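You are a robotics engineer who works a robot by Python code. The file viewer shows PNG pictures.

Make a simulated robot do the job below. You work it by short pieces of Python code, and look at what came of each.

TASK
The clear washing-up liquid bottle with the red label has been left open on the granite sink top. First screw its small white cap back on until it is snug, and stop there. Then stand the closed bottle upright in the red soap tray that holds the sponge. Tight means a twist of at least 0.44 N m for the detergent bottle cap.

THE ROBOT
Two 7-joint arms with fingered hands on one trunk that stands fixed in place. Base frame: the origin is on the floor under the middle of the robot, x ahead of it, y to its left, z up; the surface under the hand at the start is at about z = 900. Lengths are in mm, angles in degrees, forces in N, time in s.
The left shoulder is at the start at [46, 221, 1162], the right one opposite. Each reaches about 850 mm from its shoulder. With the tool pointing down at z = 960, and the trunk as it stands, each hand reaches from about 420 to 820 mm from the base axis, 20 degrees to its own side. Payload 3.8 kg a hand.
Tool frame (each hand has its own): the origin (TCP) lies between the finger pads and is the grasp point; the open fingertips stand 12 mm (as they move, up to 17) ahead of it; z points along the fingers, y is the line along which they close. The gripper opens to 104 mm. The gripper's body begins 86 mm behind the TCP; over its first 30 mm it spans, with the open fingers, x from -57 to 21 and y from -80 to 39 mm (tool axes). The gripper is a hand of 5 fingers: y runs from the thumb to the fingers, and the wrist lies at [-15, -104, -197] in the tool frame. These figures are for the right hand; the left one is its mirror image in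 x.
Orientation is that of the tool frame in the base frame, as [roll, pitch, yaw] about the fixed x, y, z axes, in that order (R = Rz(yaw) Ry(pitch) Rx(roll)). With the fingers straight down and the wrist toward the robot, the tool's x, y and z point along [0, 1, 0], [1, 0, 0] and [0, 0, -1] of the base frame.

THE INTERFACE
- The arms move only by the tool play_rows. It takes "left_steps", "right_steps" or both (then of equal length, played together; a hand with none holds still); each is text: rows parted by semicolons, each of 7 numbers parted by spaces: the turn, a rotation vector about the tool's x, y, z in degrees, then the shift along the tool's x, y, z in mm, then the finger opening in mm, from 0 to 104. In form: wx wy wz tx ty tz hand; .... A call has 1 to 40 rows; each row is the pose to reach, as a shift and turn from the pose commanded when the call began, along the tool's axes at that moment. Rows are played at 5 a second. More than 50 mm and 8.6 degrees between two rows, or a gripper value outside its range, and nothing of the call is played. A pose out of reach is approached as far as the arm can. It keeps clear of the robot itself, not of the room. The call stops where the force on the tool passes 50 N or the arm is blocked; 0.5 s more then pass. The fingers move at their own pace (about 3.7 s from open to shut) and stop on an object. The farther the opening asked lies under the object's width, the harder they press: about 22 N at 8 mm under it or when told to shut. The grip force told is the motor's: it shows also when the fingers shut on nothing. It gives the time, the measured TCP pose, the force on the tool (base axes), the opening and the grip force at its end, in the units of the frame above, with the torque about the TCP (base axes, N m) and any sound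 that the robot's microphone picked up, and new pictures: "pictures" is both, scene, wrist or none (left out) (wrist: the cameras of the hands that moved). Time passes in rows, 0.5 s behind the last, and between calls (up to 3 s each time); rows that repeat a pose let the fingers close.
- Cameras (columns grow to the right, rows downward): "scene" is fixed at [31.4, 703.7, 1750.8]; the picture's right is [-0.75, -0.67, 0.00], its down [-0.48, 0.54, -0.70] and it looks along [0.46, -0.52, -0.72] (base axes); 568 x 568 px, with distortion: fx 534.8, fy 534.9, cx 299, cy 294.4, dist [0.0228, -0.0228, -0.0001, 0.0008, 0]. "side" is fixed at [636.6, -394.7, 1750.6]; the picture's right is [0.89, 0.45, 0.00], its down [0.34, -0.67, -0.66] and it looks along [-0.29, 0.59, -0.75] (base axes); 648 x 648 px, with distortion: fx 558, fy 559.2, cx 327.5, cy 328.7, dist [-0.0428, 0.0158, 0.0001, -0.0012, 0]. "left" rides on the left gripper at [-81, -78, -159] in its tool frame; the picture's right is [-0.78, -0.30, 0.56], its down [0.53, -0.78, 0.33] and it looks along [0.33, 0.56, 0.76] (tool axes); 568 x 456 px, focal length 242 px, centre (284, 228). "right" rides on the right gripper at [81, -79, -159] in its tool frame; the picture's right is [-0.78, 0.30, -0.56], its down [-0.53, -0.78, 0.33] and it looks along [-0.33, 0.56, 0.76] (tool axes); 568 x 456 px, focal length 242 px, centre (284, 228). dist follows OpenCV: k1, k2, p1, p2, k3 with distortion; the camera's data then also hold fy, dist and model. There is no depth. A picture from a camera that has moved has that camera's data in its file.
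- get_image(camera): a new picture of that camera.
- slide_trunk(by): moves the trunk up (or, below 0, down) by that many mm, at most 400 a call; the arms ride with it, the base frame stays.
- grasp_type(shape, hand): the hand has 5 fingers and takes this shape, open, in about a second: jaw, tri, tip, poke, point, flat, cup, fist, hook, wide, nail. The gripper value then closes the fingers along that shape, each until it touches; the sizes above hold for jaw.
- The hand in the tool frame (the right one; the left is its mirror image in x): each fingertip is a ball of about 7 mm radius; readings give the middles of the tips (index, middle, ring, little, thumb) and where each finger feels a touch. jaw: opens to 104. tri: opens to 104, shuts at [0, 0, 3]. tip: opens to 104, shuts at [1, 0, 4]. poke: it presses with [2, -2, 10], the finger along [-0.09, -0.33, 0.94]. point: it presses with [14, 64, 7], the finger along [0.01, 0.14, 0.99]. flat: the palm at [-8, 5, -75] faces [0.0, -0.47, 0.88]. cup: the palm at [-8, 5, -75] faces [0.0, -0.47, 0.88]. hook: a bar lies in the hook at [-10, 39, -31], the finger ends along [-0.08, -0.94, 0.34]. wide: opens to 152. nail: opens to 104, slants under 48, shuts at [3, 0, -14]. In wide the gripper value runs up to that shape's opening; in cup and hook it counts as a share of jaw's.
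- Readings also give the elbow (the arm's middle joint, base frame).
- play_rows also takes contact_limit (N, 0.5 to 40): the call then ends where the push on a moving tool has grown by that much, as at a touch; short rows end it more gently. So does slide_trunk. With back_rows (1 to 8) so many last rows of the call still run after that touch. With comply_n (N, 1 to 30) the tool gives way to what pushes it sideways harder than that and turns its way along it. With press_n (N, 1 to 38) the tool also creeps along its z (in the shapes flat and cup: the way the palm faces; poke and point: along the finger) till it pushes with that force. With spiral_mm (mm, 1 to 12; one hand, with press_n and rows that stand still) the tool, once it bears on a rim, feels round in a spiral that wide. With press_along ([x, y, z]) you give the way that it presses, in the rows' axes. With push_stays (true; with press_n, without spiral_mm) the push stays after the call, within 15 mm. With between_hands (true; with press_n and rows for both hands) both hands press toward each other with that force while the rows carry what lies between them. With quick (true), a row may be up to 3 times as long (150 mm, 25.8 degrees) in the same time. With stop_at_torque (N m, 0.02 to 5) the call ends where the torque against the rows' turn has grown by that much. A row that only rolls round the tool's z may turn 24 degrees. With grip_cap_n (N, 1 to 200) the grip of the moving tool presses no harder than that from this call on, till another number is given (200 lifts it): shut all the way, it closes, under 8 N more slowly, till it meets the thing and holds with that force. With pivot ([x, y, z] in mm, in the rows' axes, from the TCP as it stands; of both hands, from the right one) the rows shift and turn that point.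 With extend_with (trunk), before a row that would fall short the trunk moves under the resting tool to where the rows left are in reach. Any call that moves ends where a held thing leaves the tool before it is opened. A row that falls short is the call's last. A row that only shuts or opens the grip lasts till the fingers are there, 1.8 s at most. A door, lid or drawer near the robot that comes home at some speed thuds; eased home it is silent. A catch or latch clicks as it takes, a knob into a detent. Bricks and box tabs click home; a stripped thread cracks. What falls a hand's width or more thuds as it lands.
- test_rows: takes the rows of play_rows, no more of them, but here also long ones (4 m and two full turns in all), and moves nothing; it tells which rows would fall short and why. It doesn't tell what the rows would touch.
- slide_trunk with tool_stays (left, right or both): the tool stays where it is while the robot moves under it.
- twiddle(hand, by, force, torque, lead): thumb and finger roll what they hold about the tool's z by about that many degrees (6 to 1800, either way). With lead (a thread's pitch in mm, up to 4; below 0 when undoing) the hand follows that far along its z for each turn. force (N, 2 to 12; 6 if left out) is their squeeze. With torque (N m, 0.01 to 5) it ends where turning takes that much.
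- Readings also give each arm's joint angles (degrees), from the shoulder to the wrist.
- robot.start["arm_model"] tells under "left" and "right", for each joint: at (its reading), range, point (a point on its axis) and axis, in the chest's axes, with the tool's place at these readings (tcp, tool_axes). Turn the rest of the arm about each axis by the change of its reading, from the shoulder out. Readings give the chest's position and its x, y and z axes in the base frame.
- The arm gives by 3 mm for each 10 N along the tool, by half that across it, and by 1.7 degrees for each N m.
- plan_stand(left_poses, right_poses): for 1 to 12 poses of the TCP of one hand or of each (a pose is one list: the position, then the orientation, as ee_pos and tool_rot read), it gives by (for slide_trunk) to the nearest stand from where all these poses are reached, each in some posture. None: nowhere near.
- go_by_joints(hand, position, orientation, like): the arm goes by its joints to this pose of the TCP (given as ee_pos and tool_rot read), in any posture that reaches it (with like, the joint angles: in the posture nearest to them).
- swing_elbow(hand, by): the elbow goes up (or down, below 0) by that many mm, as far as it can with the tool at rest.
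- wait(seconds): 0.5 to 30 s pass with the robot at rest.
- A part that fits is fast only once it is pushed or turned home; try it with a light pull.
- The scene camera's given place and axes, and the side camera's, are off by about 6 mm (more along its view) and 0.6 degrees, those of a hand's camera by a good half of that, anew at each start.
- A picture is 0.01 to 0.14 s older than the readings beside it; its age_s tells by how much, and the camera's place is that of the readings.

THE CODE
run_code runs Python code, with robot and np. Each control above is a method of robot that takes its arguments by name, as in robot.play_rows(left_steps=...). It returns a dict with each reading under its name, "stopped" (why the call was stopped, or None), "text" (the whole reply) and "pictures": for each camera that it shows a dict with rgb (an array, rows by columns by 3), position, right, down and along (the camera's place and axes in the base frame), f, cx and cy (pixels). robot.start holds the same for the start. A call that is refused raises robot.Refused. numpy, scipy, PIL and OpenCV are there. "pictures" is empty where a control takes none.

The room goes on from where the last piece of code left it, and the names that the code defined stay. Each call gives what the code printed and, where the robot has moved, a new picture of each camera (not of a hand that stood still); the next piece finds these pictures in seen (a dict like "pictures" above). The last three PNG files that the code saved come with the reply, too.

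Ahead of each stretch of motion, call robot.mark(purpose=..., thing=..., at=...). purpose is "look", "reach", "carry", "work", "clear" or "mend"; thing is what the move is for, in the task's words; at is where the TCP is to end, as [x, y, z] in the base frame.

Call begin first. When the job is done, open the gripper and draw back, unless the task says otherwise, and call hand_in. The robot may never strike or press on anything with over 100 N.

Request:
begin()

```text
The code runs in /workdir/runs/start0.
time: 0.0
left_ee_pos: [490.5, 230.0, 1286.2]
left_tool_rot: [-180.0, 0.1, 90.0]
left_force: [0.6, 0.3, -0.2]
left_wrist_torque: [0.01, 0.01, -0.02]
left_gripper_width: 103.8
left_grip_force: 0.2
left_shape: jaw
left_fingertips: [[-5.8, 57.0, 3.7], [10.2, 58.8, 4.4], [28.1, 59.9, -0.2], [42.9, 56.7, -18.7], [-0.3, -59.2, 1.9]]
left_joint angles: [108.4, 44.0, -46.1, 93.4, 71.4, -115.2, 38.1]
left_elbow: [262.0, 411.1, 1227.1]
right_ee_pos: [575.6, -152.4, 1254.1]
right_tool_rot: [-179.9, 0.0, 90.1]
right_force: [-1.1, -0.6, -0.5]
right_wrist_torque: [0.01, -0.01, 0.03]
right_gripper_width: 103.8
right_grip_force: 0.1
right_shape: jaw
right_fingertips: [[6.4, 58.1, 2.5], [-11.5, 58.7, 3.5], [-27.8, 59.1, -1.2], [-42.9, 57.1, -19.4], [-0.1, -58.4, 2.4]]
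right_joint angles: [114.5, 32.8, -64.3, 78.6, -109.3, 100.6, -139.8]
right_elbow: [288.9, -356.6, 1252.7]
trunk travel left (down, up): [-239.0, 217.0]
chest position: [6.9, -0.3, 1166.9]
chest axes: [[0.9922, 0.0004, -0.125], [-0.0004, 1.0, 0.0], [0.125, 0.0001, 0.9922]]
at 0 s; pictures: scene, right, left, side
```

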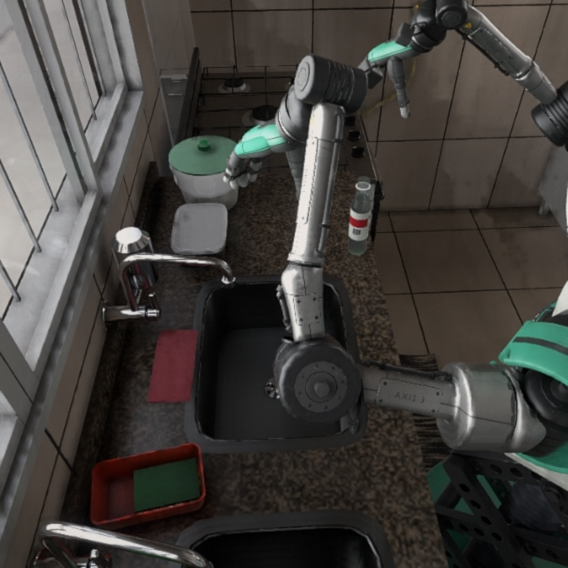

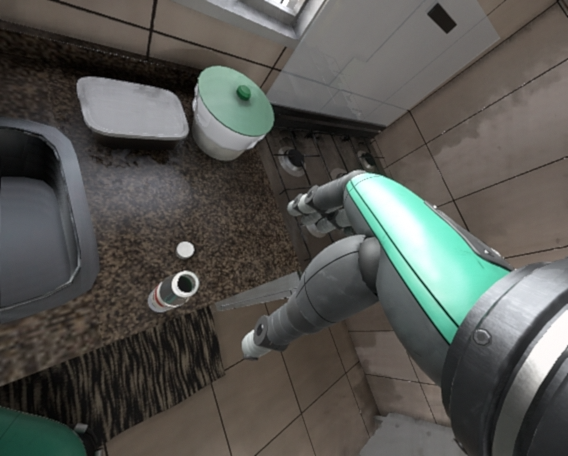

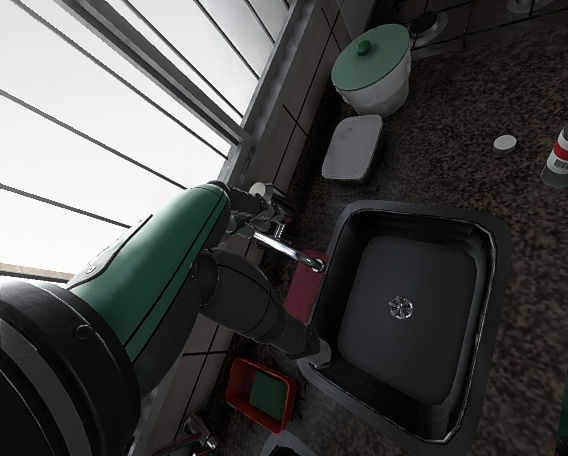

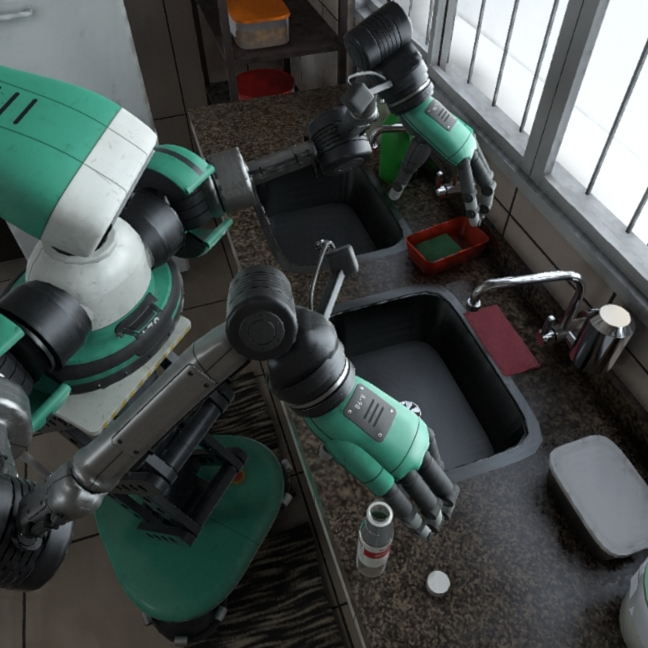

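```python
import numpy as np, cv2, json
from PIL import Image
s=robot.start
print(s.keys())
for k,p in s['pictures'].items():
    print(k,{a:(b if a!='rgb' else b.shape) for a,b in p.items()})
print(s['arm_model'])
print([m for m in dir(robot) if not m.startswith('_')])
def crop(p,x0,y0,x1,y1,sc,name,gain=1.0):
    im=p['rgb'][y0:y1,x0:x1].astype(np.float32)
    im=255*(im/255)**(1/gain)
    im=cv2.resize(im,None,fx=sc,fy=sc,interpolation=cv2.INTER_CUBIC).clip(0,255).astype(np.uint8).copy()
    st=10 if sc>=6 else 20
    if sc<3: st=50
    for x in range((x0//st+1)*st,x1,st):
        X=int((x-x0+.5)*sc); cv2.line(im,(X,0),(X,8),(255,255,0),1); cv2.putText(im,str(x),(X-12,20),0,.4,(255,255,0),1)
    for y in range((y0//st+1)*st,y1,st):
        Y=int((y-y0+.5)*sc); cv2.line(im,(0,Y),(8,Y),(255,255,0),1); cv2.putText(im,str(y),(10,Y+4),0,.4,(255,255,0),1)
    if name: Image.fromarray(im).save(name)
    return im
P=s['pictures']
crop(P['side'],340,485,470,615,7,'a.png',1.3)
crop(P['scene'],320,160,410,270,8,'b.png',1.3)
crop(P['right'],130,225,230,325,9,'c.png',1.3)
```

```text
dict_keys(['stopped', 'text', 'time', 'left_ee_pos', 'left_tool_rot', 'left_force', 'left_wrist_torque', 'left_gripper_width', 'left_grip_force', 'left_shape', 'left_fingertips', 'left_joint angles', 'left_elbow', 'right_ee_pos', 'right_tool_rot', 'right_force', 'right_wrist_torque', 'right_gripper_width', 'right_grip_force', 'right_shape', 'right_fingertips', 'right_joint angles', 'right_elbow', 'trunk travel left (down, up)', 'chest position', 'chest axes', 'pictures', 'arm_model'])
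scene {'position': array([  31.4,  703.7, 1750.8]), 'right': array([-0.7462, -0.6658,  0.    ]), 'down': array([-0.4774,  0.535 , -0.697 ]), 'along': array([ 0.464 , -0.5201, -0.7171]), 'f': 534.8, 'cx': 299.0, 'cy': 294.4, 'fy': 534.9, 'dist': array([ 0.0228, -0.0228, -0.0001,  0.0008,  0.    ]), 'model': 'radial', 'age_s': 0.085, 'rgb': (568, 568, 3)}
right {'position': array([ 498.7,  -71.7, 1412.8]), 'right': array([ 0.298 , -0.7747,  0.5576]), 'down': array([-0.7772, -0.5361, -0.3295]), 'along': array([ 0.5542, -0.3352, -0.7619]), 'f': 242.0, 'cx': 284.0, 'cy': 228.0, 'age_s': 0.028, 'rgb': (456, 568, 3)}
left {'position': array([ 411.2,  147. , 1443. ]), 'right': array([-0.2952, -0.7759, -0.5576]), 'down': array([-0.7769,  0.5346, -0.3326]), 'along': array([ 0.5562,  0.3349, -0.7606]), 'f': 242.0, 'cx': 284.0, 'cy': 228.0, 'age_s': 0.019, 'rgb': (456, 568, 3)}
side {'position': array([ 636.6, -394.7, 1750.6]), 'right': array([0.8948, 0.4465, 0.    ]), 'down': array([ 0.3367, -0.6748, -0.6567]), 'along': array([-0.2932,  0.5876, -0.7542]), 'f': 558.0, 'cx': 327.5, 'cy': 328.7, 'fy': 559.2, 'dist': array([-0.0428,  0.0158,  0.0001, -0.0012,  0.    ]), 'model': 'radial', 'age_s': 0.087, 'rgb': (648, 648, 3)}
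{'left': {'at': [108.39, 43.97, -46.09, 93.42, 71.43, -115.17, 38.15], 'range': [[-66.0, 170.0], [-23.0, 147.0], [-147.0, 147.0], [2.0, 144.0], [-164.0, 164.0], [-115.0, 115.0], [-172.0, 172.0]], 'point': [[39.6, 152.0, 0.2], [39.6, 221.1, 0.2], [99.5, 281.9, 20.1], [246.6, 408.5, 90.8], [289.7, 369.4, 183.0], [337.5, 244.7, 361.6], [375.9, 244.7, 322.2]], 'axis': [[0.0, -1.0, 0.0], [-0.3158, 0.0, 0.9488], [-0.6829, -0.6943, -0.2273], [0.6844, -0.4992, -0.5315], [-0.2144, 0.559, -0.801], [-0.4427, -0.7866, -0.4304], [-0.6969, -0.0003, 0.7172]], 'slides': [False, False, False, False, False, False, False], 'tcp': [465.8, 229.8, 179.0], 'tool_axes': [[-0.0004, 1.0, 0.0], [0.9922, 0.0004, 0.1249], [0.1249, 0.0, -0.9922]]}, 'right': {'at': [114.52, 32.78, -64.26, 78.57, -109.29, 100.62, -139.78], 'range': [[-66.0, 170.0], [-23.0, 147.0], [-147.0, 147.0], [2.0, 144.0], [-164.0, 164.0], [-115.0, 115.0], [-172.0, 172.0]], 'point': [[39.6, -152.1, 0.2], [39.6, -221.1, 0.2], [106.6, -268.6, 30.8], [270.8, -356.8, 119.9], [334.4, -310.3, 195.2], [425.8, -168.7, 341.3], [464.1, -168.7, 301.8]], 'axis': [[0.0, -1.0, 0.0], [0.4153, 0.0, -0.9097], [0.7648, -0.5414, 0.3492], [-0.588, -0.3651, 0.7218], [0.4097, 0.635, 0.6549], [-0.4641, 0.7632, -0.4497], [0.6964, 0.0006, -0.7177]], 'slides': [False, False, False, False, False, False, False], 'tcp': [553.9, -153.6, 158.5], 'tool_axes': [[-0.0008, 1.0, 0.0], [0.9922, 0.0008, 0.1243], [0.1243, 0.0001, -0.9923]]}}
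['Refused', 'start']
at 0 s; pictures: a.png, b.png, c.png
```

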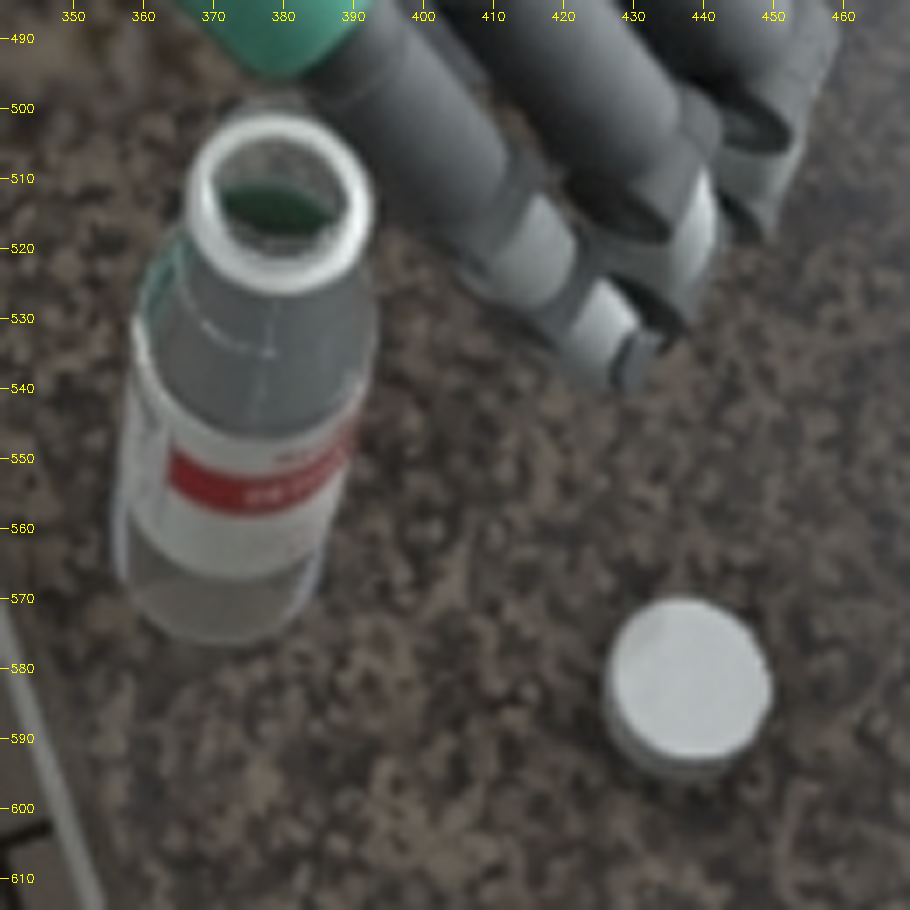

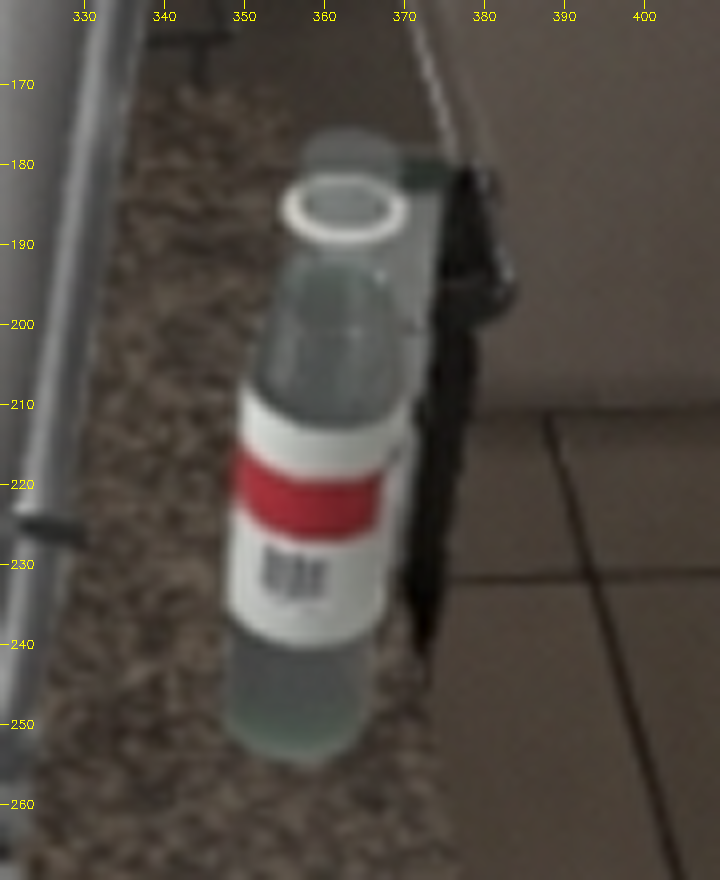

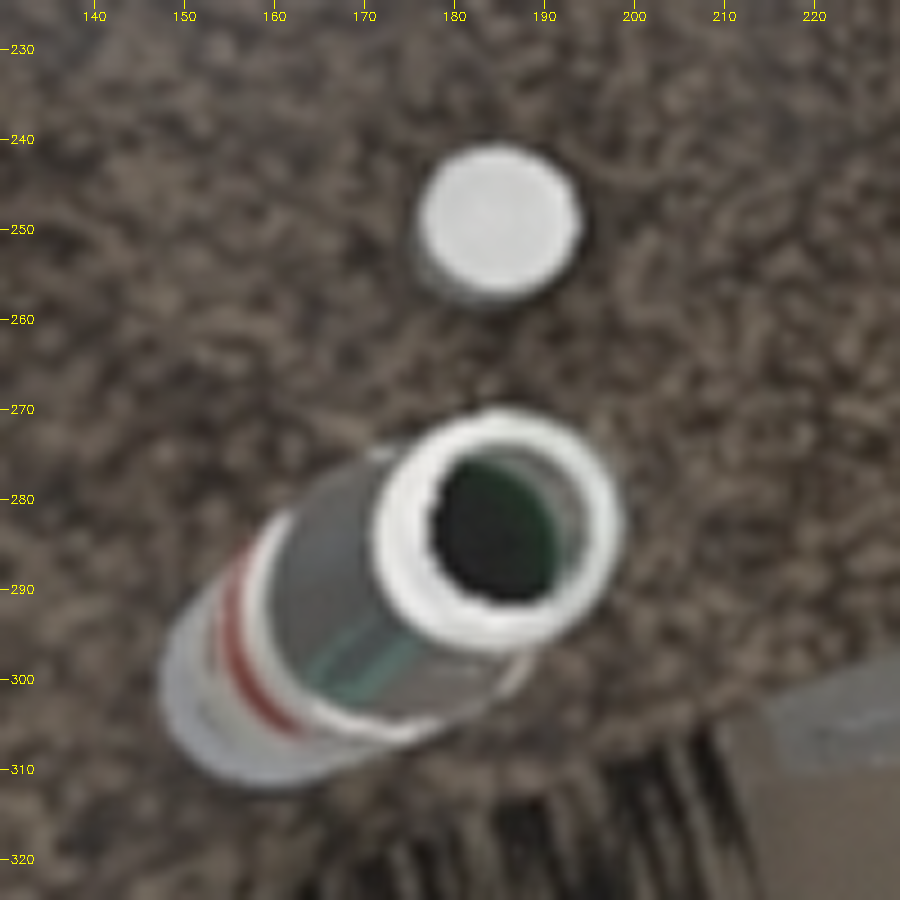

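```python
from scipy.spatial.transform import Rotation as Rot, Slerp
from scipy.optimize import least_squares
def Kd(p):
    K=np.array([[p['f'],0,p['cx']],[0,p.get('fy',p['f']),p['cy']],[0,0,1.]])
    d=np.array(p.get('dist',np.zeros(5)),float)
    return K,d
def Rc(p):
    M=np.array([p['right'],p['down'],p['along']],float)
    u,_,v=np.linalg.svd(M); return u@v
def ray(p,uv):
    K,d=Kd(p)
    n=cv2.undistortPoints(np.array([[uv]],float),K,d)[0,0]
    v=Rc(p).T@np.array([n[0],n[1],1]); return np.array(p['position'],float),v/np.linalg.norm(v)
def proj(p,X):
    K,d=Kd(p); X=np.atleast_2d(np.array(X,float))
    c=(X-np.array(p['position']))@Rc(p).T
    return cv2.projectPoints(c,np.zeros(3),np.zeros(3),K,d)[0][:,0]
def onz(p,uv,z):
    o,v=ray(p,uv); return o+v*(z-o[2])/v[2]
def tri(obs):
    A=np.zeros((3,3));b=np.zeros(3)
    for p,uv in obs:
        o,v=ray(p,uv);M=np.eye(3)-np.outer(v,v);A+=M;b+=M@o
    X=np.linalg.solve(A,b)
    return X,[np.round(proj(p,X)[0]-uv,1) for p,uv in obs]
np.set_printoptions(precision=2,suppress=True,linewidth=150)
print('cap',tri([(P['side'],(438,581.4)),(P['right'],(185,248.9)),(P['left'],(505,142.5))]))
print('ring',tri([(P['side'],(379.4,513.6)),(P['right'],(184.8,283.4)),(P['scene'],(362.4,185.4))]))
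crop(P['left'],478,110,568,200,10,'a.png',1.5)
crop(P['scene'],80,430,220,540,7,'b.png',1.6)
i1=crop(P['side'],395,200,505,290,7,None,1.6)
i2=crop(P['left'],215,350,310,440,7,None,1.8)
Image.fromarray(np.hstack([i1,i2])).save('c.png')
```

```text
cap (array([ 668.25, -104.84,  925.1 ]), [array([ 0.5, -0.4]), array([-0.4,  2.8]), array([-2.7, -1.2])])
ring (array([ 574.6 , -115.3 , 1086.36]), [array([ 4.3, -0.2]), array([-0.4,  1.6]), array([1.5, 0.2])])
at 0 s; pictures: a.png, b.png, c.png
```

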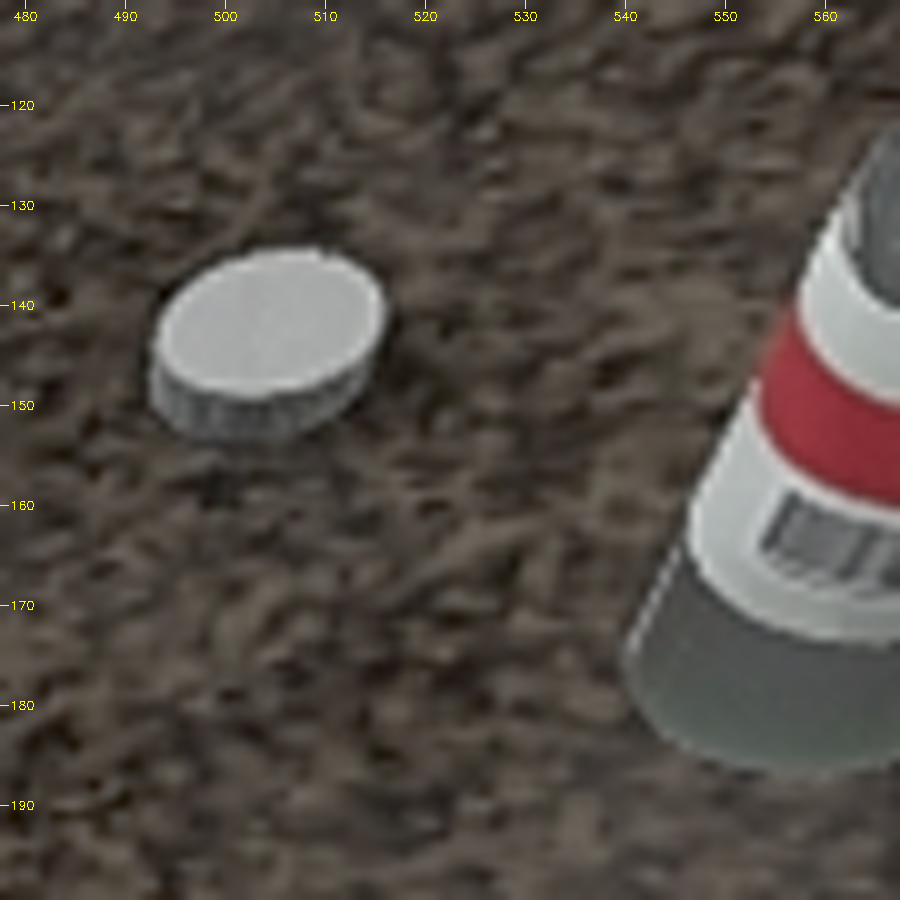

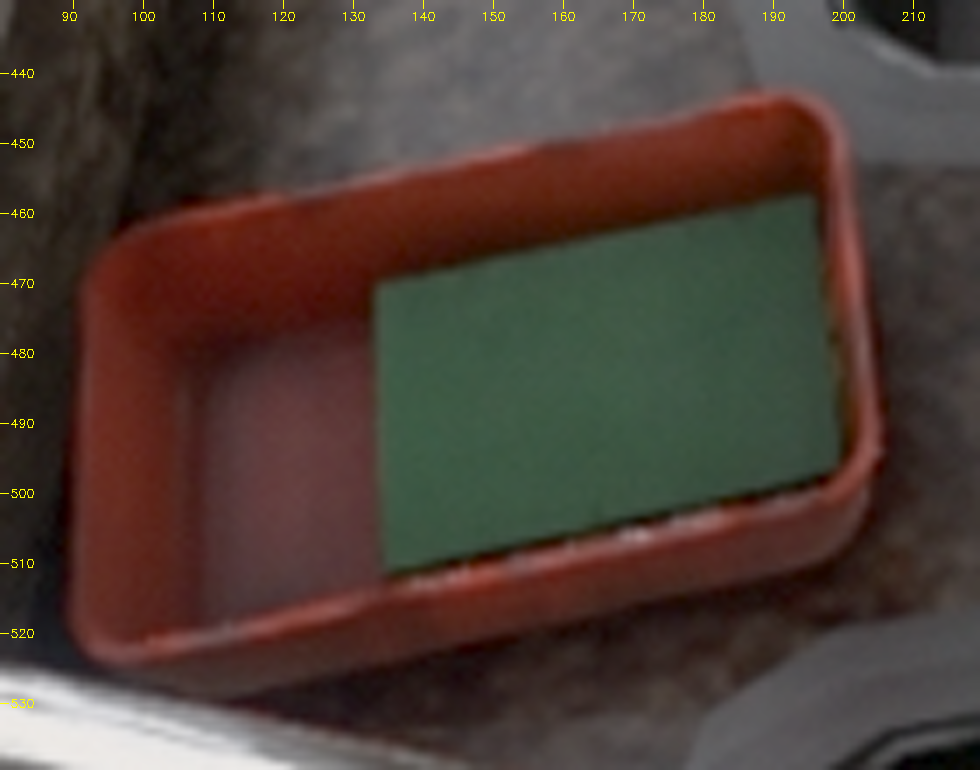

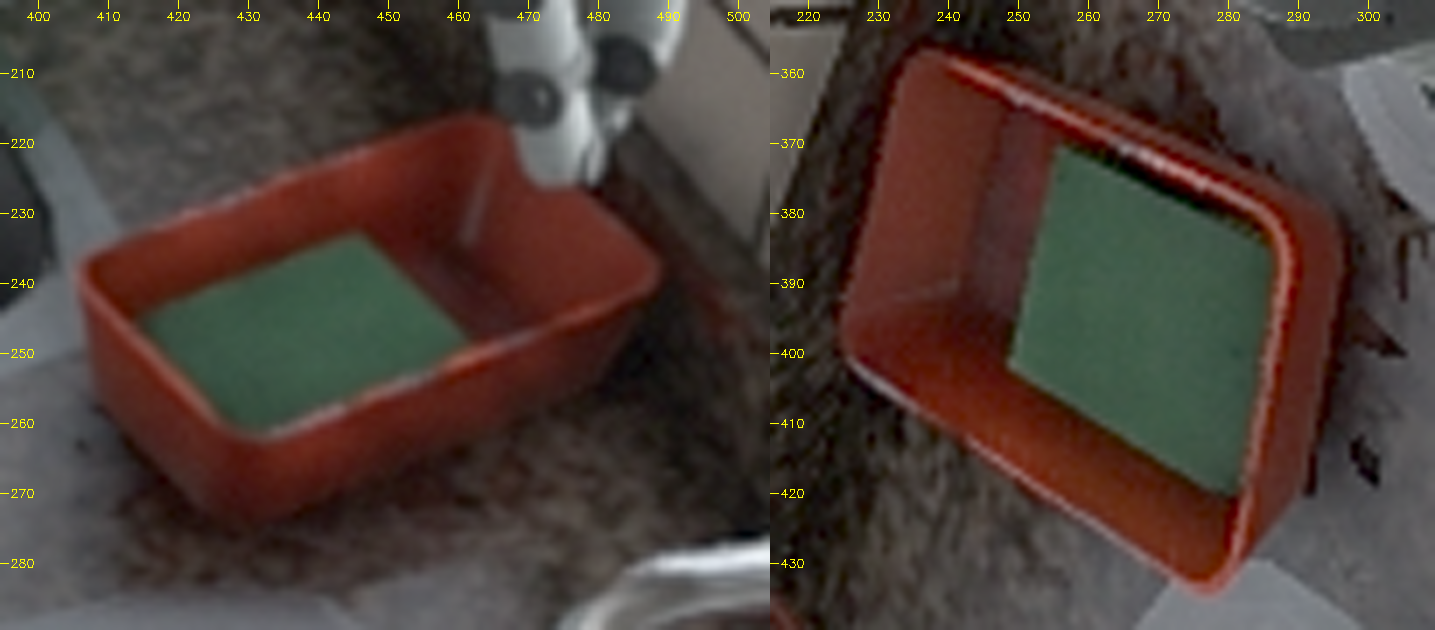

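```python
crop(P['scene'],90,120,330,420,4,'a.png',1.6)
crop(P['side'],380,250,648,570,4,'b.png',1.6)
crop(P['left'],230,10,530,340,4,'c.png',1.8)
```

```text
at 0 s; pictures: a.png, b.png, c.png
```

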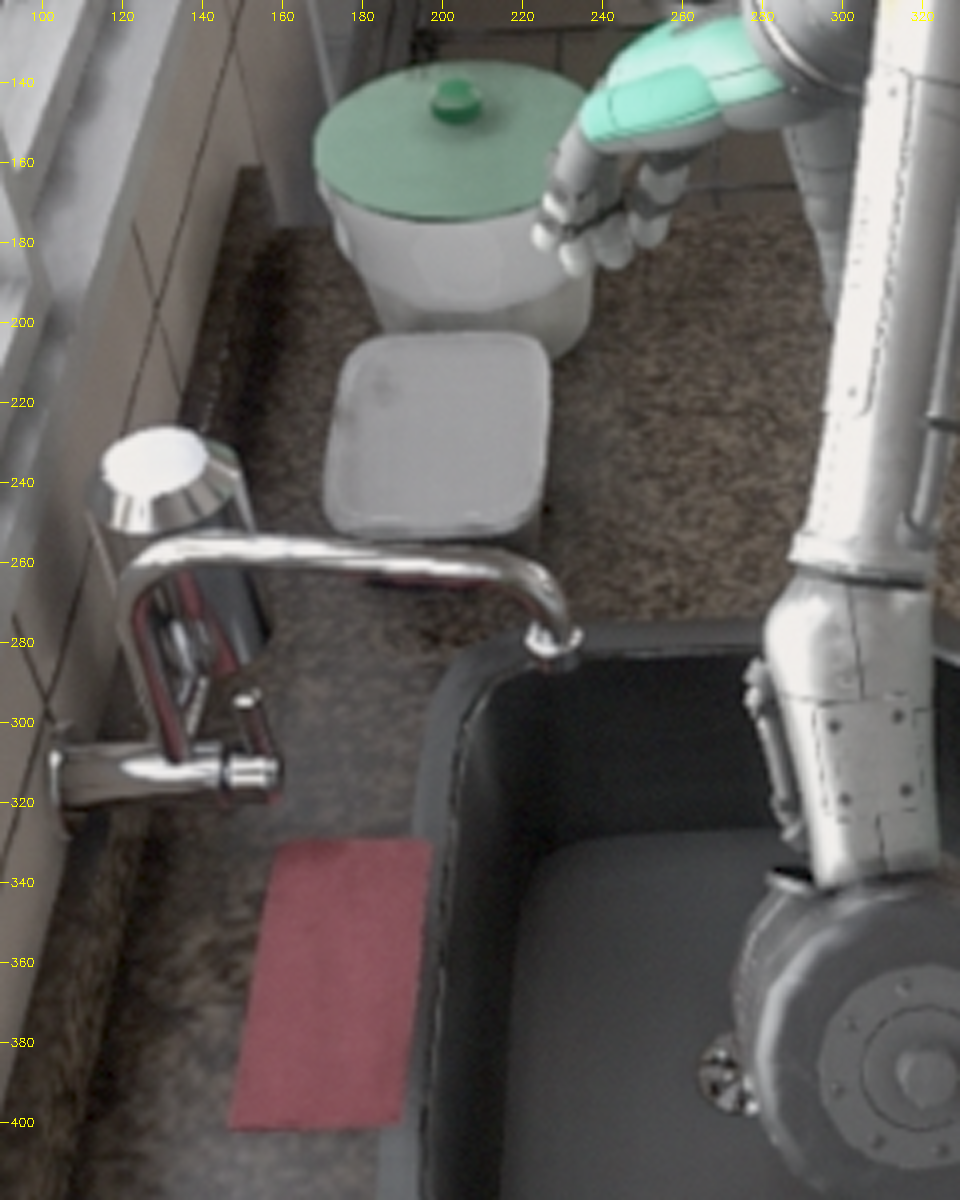

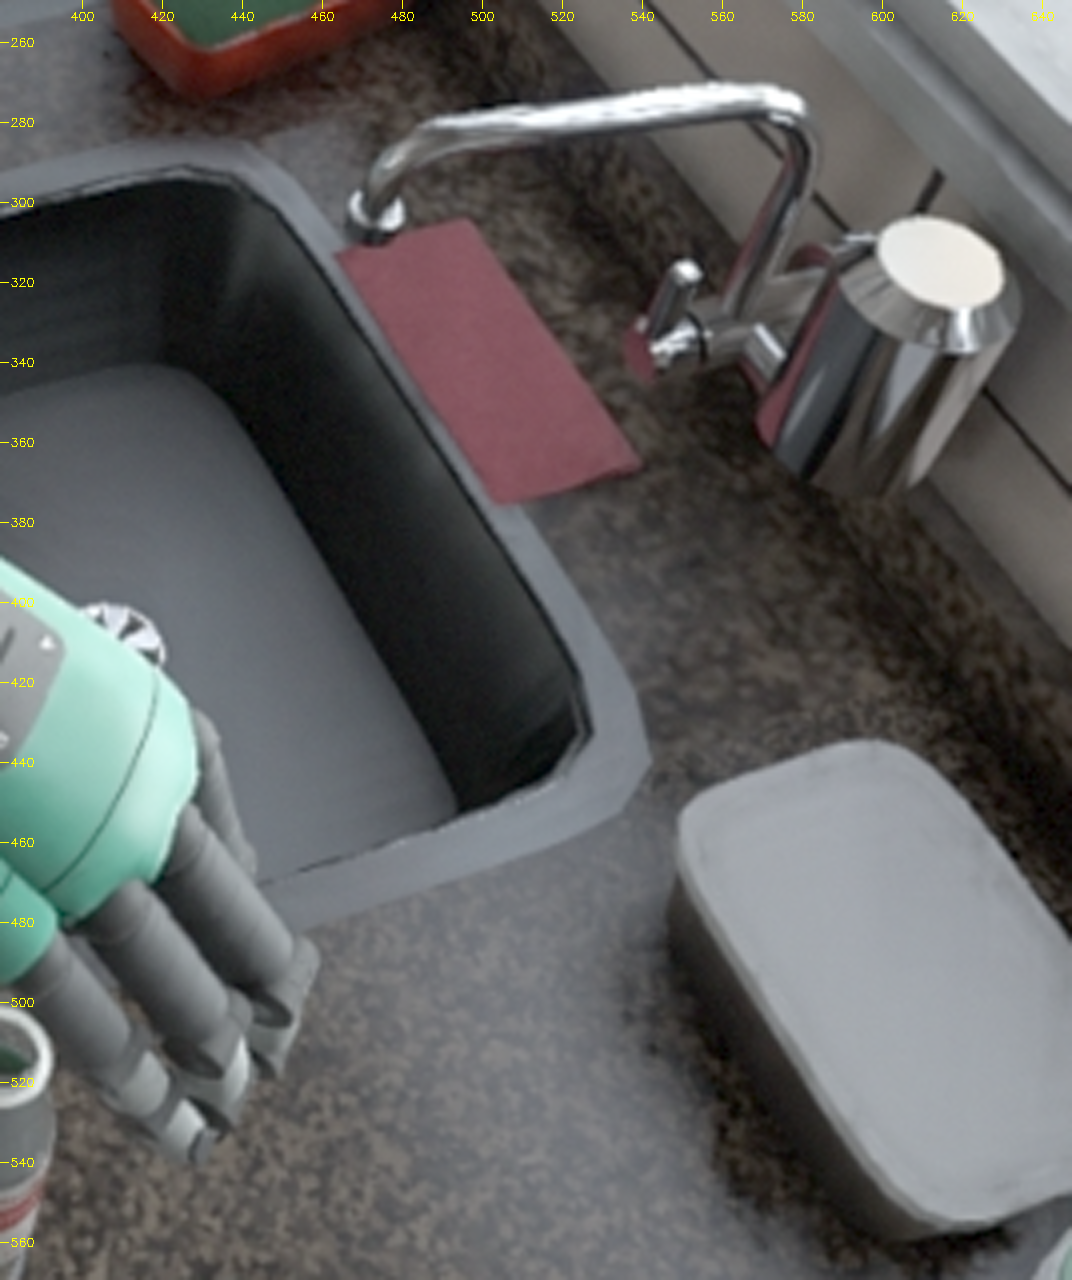

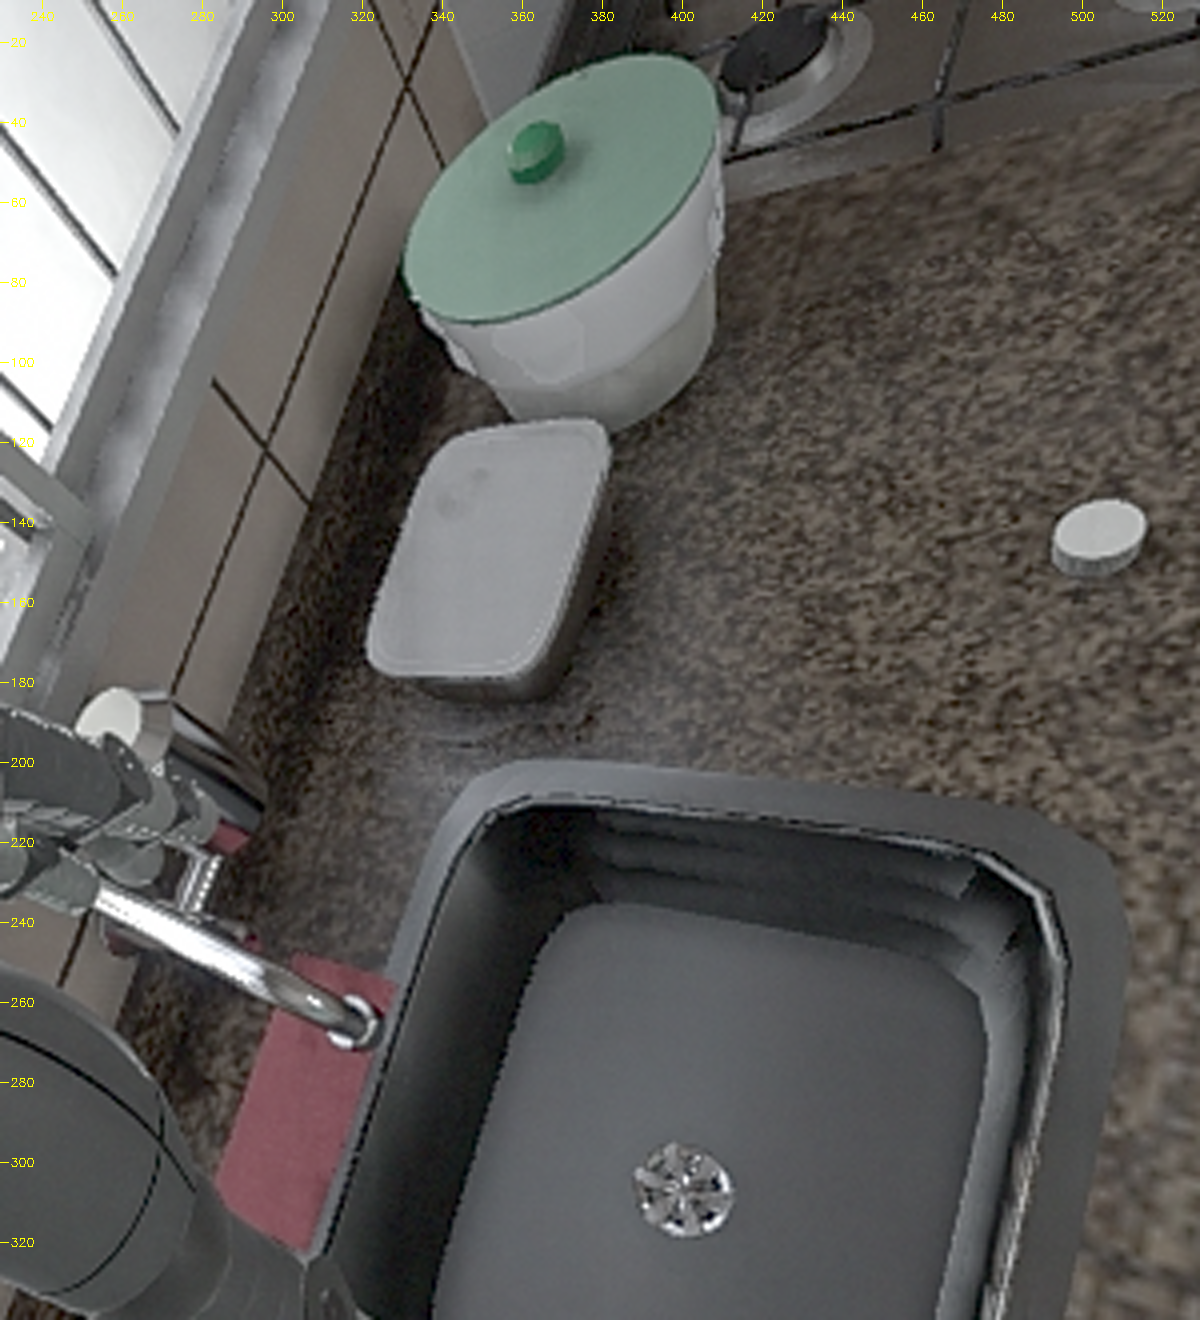

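```python
crop(P['right'],0,40,320,390,4,'a.png',1.6)
crop(P['scene'],0,0,568,568,2,'b.png',1.6)
crop(P['side'],0,0,648,648,2,'c.png',1.6)
```

```text
at 0 s; pictures: a.png, b.png, c.png
```

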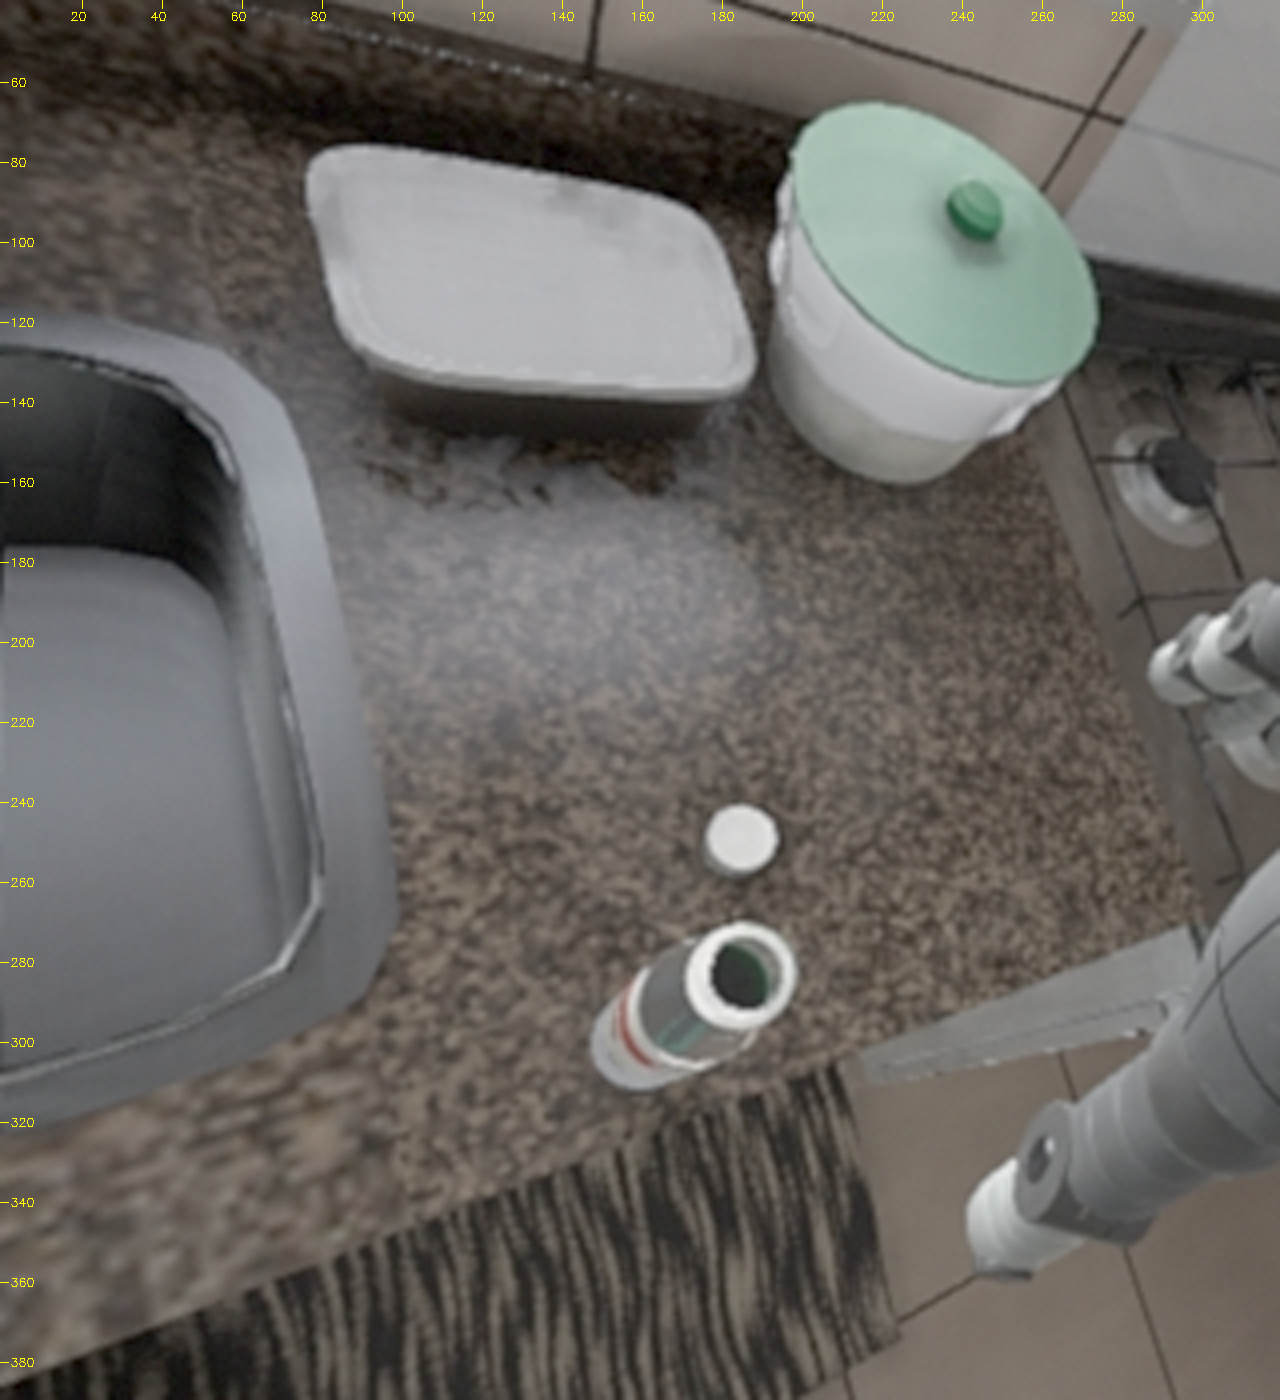

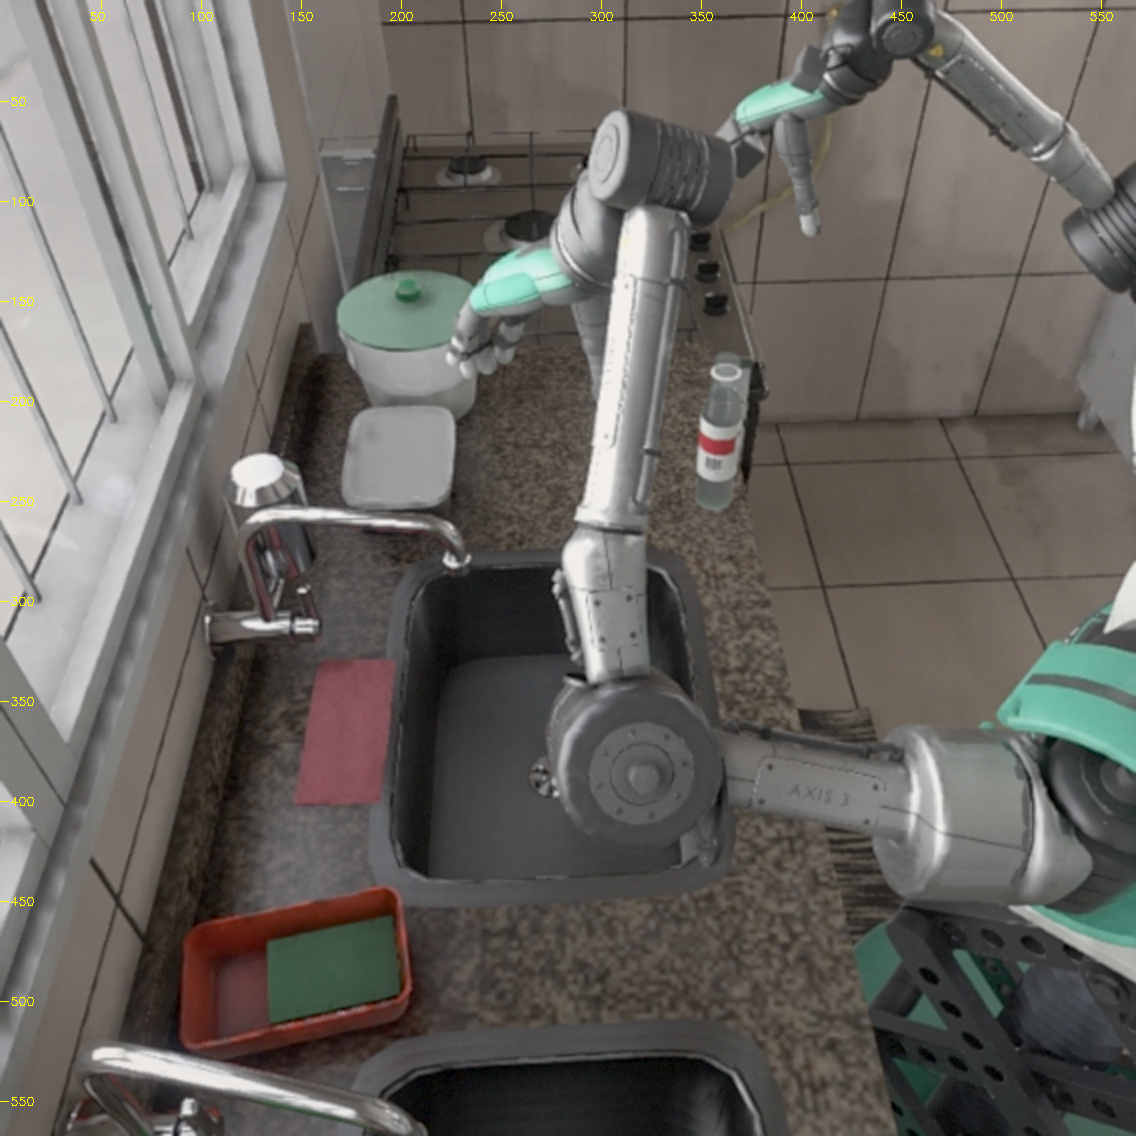

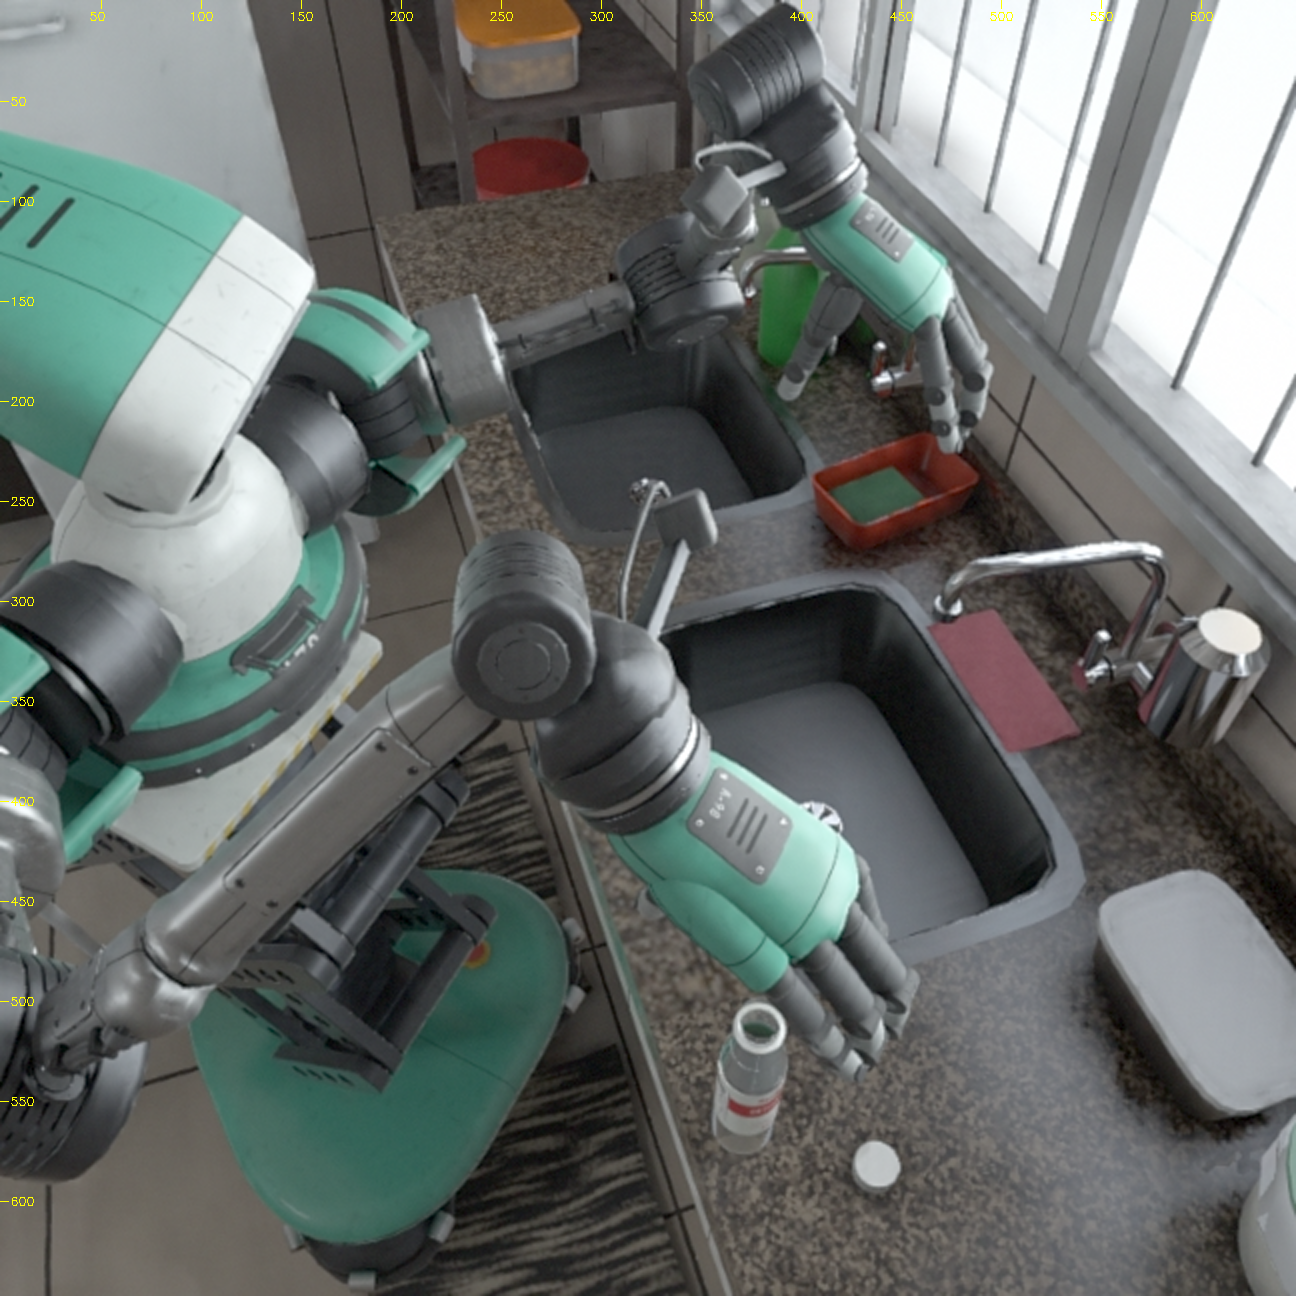

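```python
def Rtool(r,h): return Rot.from_euler('xyz',r[h+'_tool_rot'],degrees=True).as_matrix()
def tips(r,h): return np.array(r[h+'_ee_pos'])+np.array(r[h+'_fingertips'])@Rtool(r,h).T
for h in('left','right'):
    for c in ('scene','side',h): print(h,c,proj(P[c],tips(s,h)).round(1).tolist())
obs={
'knob':[('scene',(203.5,143.3)),('left',(363.3,46)),('right',(243.5,90.5))],
'c1':[('scene',(159,329.8)),('side',(539.8,366)),('left',(303.5,247.8))],
'c2':[('scene',(197.3,329.8)),('side',(504.8,375.8)),('left',(328,254.8))],
'c3':[('scene',(189.5,401.3)),('side',(463,313.5)),('left',(306,322.5))],
'c4':[('scene',(146.8,401.8)),('side',(496.5,304))],
'filt':[('scene',(128.3,234.5)),('side',(614.8,315)),('left',(256.5,188.8))],
't1':[('scene',(128.8,195.8)),('left',(296.3,121.5))],
't2':[('scene',(149,132)),('left',(331.3,31.5)),('right',(272.8,67.5))],
'spA':[('scene',(133.2,470.2)),('left',(255.5,370.2))],
'spB':[('scene',(134.5,512)),('left',(248.4,401.7)),('side',(445.3,232.6))],
'cap':[('side',(438,581.4)),('right',(185,248.9)),('left',(504.6,141.8))],
'ring':[('side',(379.4,513.6)),('right',(184.8,283.4)),('scene',(362.4,185.4))],
}
cams=['scene','side','left','right']
CORR={c:np.zeros(6) for c in cams}
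def fix(p,c,x=None):
    x=CORR[c] if x is None else x
    R=Rc(p); q=dict(p)
    q['position']=np.array(p['position'])+R.T@x[:3]
    R2=Rot.from_rotvec(x[3:],degrees=True).as_matrix()@R
    q['right'],q['down'],q['along']=R2
    return q
names=list(obs)
X0=np.array([tri([(P[c],uv) for c,uv in obs[n]])[0] for n in names])
sig={'scene':[3.5,3.5,6,.35,.35,.35],'side':[3.5,3.5,6,.35,.35,.35],'left':[2,2,3,.22,.22,.22],'right':[2,2,3,.22,.22,.22]}
def res(v):
    C={c:fix(P[c],c,v[6*i:6*i+6]) for i,c in enumerate(cams)}
    X=v[24:].reshape(-1,3); r=[]
    for n,x in zip(names,X):
        for c,uv in obs[n]: r+=list((proj(C[c],x)[0]-uv)/0.5)
    for i,c in enumerate(cams): r+=list(v[6*i:6*i+6]/sig[c])
    return np.array(r)
sol=least_squares(res,np.r_[np.zeros(24),X0.ravel()])
print(sol.cost, sol.x[:24].reshape(4,6))
for n,x in zip(names,sol.x[24:].reshape(-1,3)): print(n,x)
print(sol.fun.round(1))
for i,c in enumerate(cams): CORR[c]=sol.x[6*i:6*i+6]
```

```text
left scene [[256.3, 179.8], [248.0, 184.2], [238.8, 186.4], [232.0, 181.0], [311.0, 211.1]]
left side [[474.4, 223.6], [478.9, 217.8], [484.1, 208.1], [487.6, 190.4], [395.4, 196.8]]
left left [[272.5, 215.8], [259.7, 224.0], [242.6, 231.5], [218.0, 236.3], [311.9, 351.4]]
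right scene [[356.8, 98.5], [361.9, 95.8], [366.8, 90.8], [372.9, 79.8], [407.4, 115.8]]
right side [[442.4, 497.4], [436.5, 514.6], [431.7, 528.4], [426.6, 534.7], [328.7, 453.7]]
right right [[292.4, 215.0], [306.4, 225.3], [322.3, 232.5], [347.2, 236.6], [251.4, 352.1]]
28.100646236441563 [[ 3.47  2.11  5.77 -0.11 -0.1  -0.3 ]
 [ 2.59  0.08  0.2   0.19 -0.12 -0.23]
 [-2.98 -0.09  1.86 -0.13  0.26 -0.17]
 [ 1.27  2.21  0.19  0.19  0.17  0.29]]
knob [ 978.38  -22.89 1070.05]
c1 [719.28 354.91 908.2 ]
c2 [664.1  302.57 906.99]
c3 [545.79 424.13 902.9 ]
c4 [601.5  477.43 906.52]
filt [ 785.62  327.48 1109.57]
t1 [1006.05  190.95 1017.74]
t2 [1227.2   -32.07 1011.08]
spA [493.95 577.87 934.72]
spB [438.88 617.06 933.68]
cap [ 671.9  -105.31  917.62]
ring [ 573.74 -117.89 1083.81]
[ 1.   1.4 -0.5 -0.1  0.9 -0.8  1.1  1.1  0.7 -0.7 -0.  -1.2 -0.8 -0.2 -0.4 -0.1  0.5 -0.  -0.3 -0.  -0.4 -0.2  0.3 -0.3 -0.2 -0.1 -0.3  0.1  0.4
 -1.3  0.5  0.7 -0.3  2.2  0.6  1.2 -1.  -1.3 -1.2 -2.5  1.6  0.7 -1.6  0.7  0.7  0.4 -0.9 -0.7 -0.3 -0.2 -0.1  0.4 -0.2  0.5 -0.2  0.1 -0.1 -0.2
 -0.  -0.1  0.2 -0.3  0.4  0.6 -0.7  0.2  1.   0.6  1.  -0.3 -0.3 -0.9  0.7  0.   0.   0.5 -0.4 -0.7 -1.5 -0.   0.6 -0.6  1.2 -0.8  0.6  1.1  0.1
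  0.9  0.8  1.3]
at 0 s; pictures: none, as the robot has not moved
```

```python
C={c:fix(P[c],c) for c in cams}
def ortho(p,z,x0,x1,y0,y1,sc=1.0,gain=1.5,grid=50):
    # up = +x, left=+y
    xs=np.arange(x1,x0,-1/sc); ys=np.arange(y1,y0,-1/sc)
    Y,X=np.meshgrid(ys,xs)
    W=np.stack([X,Y,np.full_like(X,z)],-1).reshape(-1,3)
    c=(W-p['position'])@Rc(p).T
    K,d=Kd(p); a=c[:,0]/c[:,2]; b=c[:,1]/c[:,2]; r2=a*a+b*b; k=1+d[0]*r2+d[1]*r2*r2
    u=K[0,0]*(a*k+2*d[2]*a*b+d[3]*(r2+2*a*a))+K[0,2]; v=K[1,1]*(b*k+d[2]*(r2+2*b*b)+2*d[3]*a*b)+K[1,2]
    u[(c[:,2]<=0)|(r2>3)]=-10
    im=cv2.remap(p['rgb'],u.reshape(X.shape).astype(np.float32),v.reshape(X.shape).astype(np.float32),cv2.INTER_CUBIC)
    im=(255*(im/255.)**(1/gain)).astype(np.uint8)
    if grid:
        for x in range(int(np.ceil(x0/grid))*grid,int(x1),grid):
            V=int((x1-x)*sc); cv2.putText(im,str(x),(0,V+4),0,.35,(255,255,0),1)
            for y in range(int(np.ceil(y0/grid))*grid,int(y1),grid):
                U=int((y1-y)*sc); cv2.circle(im,(U,V),1,(0,255,255),-1)
        for y in range(int(np.ceil(y0/grid))*grid,int(y1),grid):
            U=int((y1-y)*sc); cv2.putText(im,str(y),(U-10,10),0,.35,(255,255,0),1)
    return im
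Image.fromarray(ortho(C['side'],902,100,1100,-400,900,1)).save('a.png')
Image.fromarray(np.hstack([ortho(C[c],902,500,900,-300,50,1.5) for c in('side','right','left')])).save('b.png')
Image.fromarray(np.hstack([ortho(C[c],955,340,580,470,720,2,grid=20) for c in('scene','side','left')])).save('c.png')
```

```text
at 0 s; pictures: a.png, b.png, c.png
```

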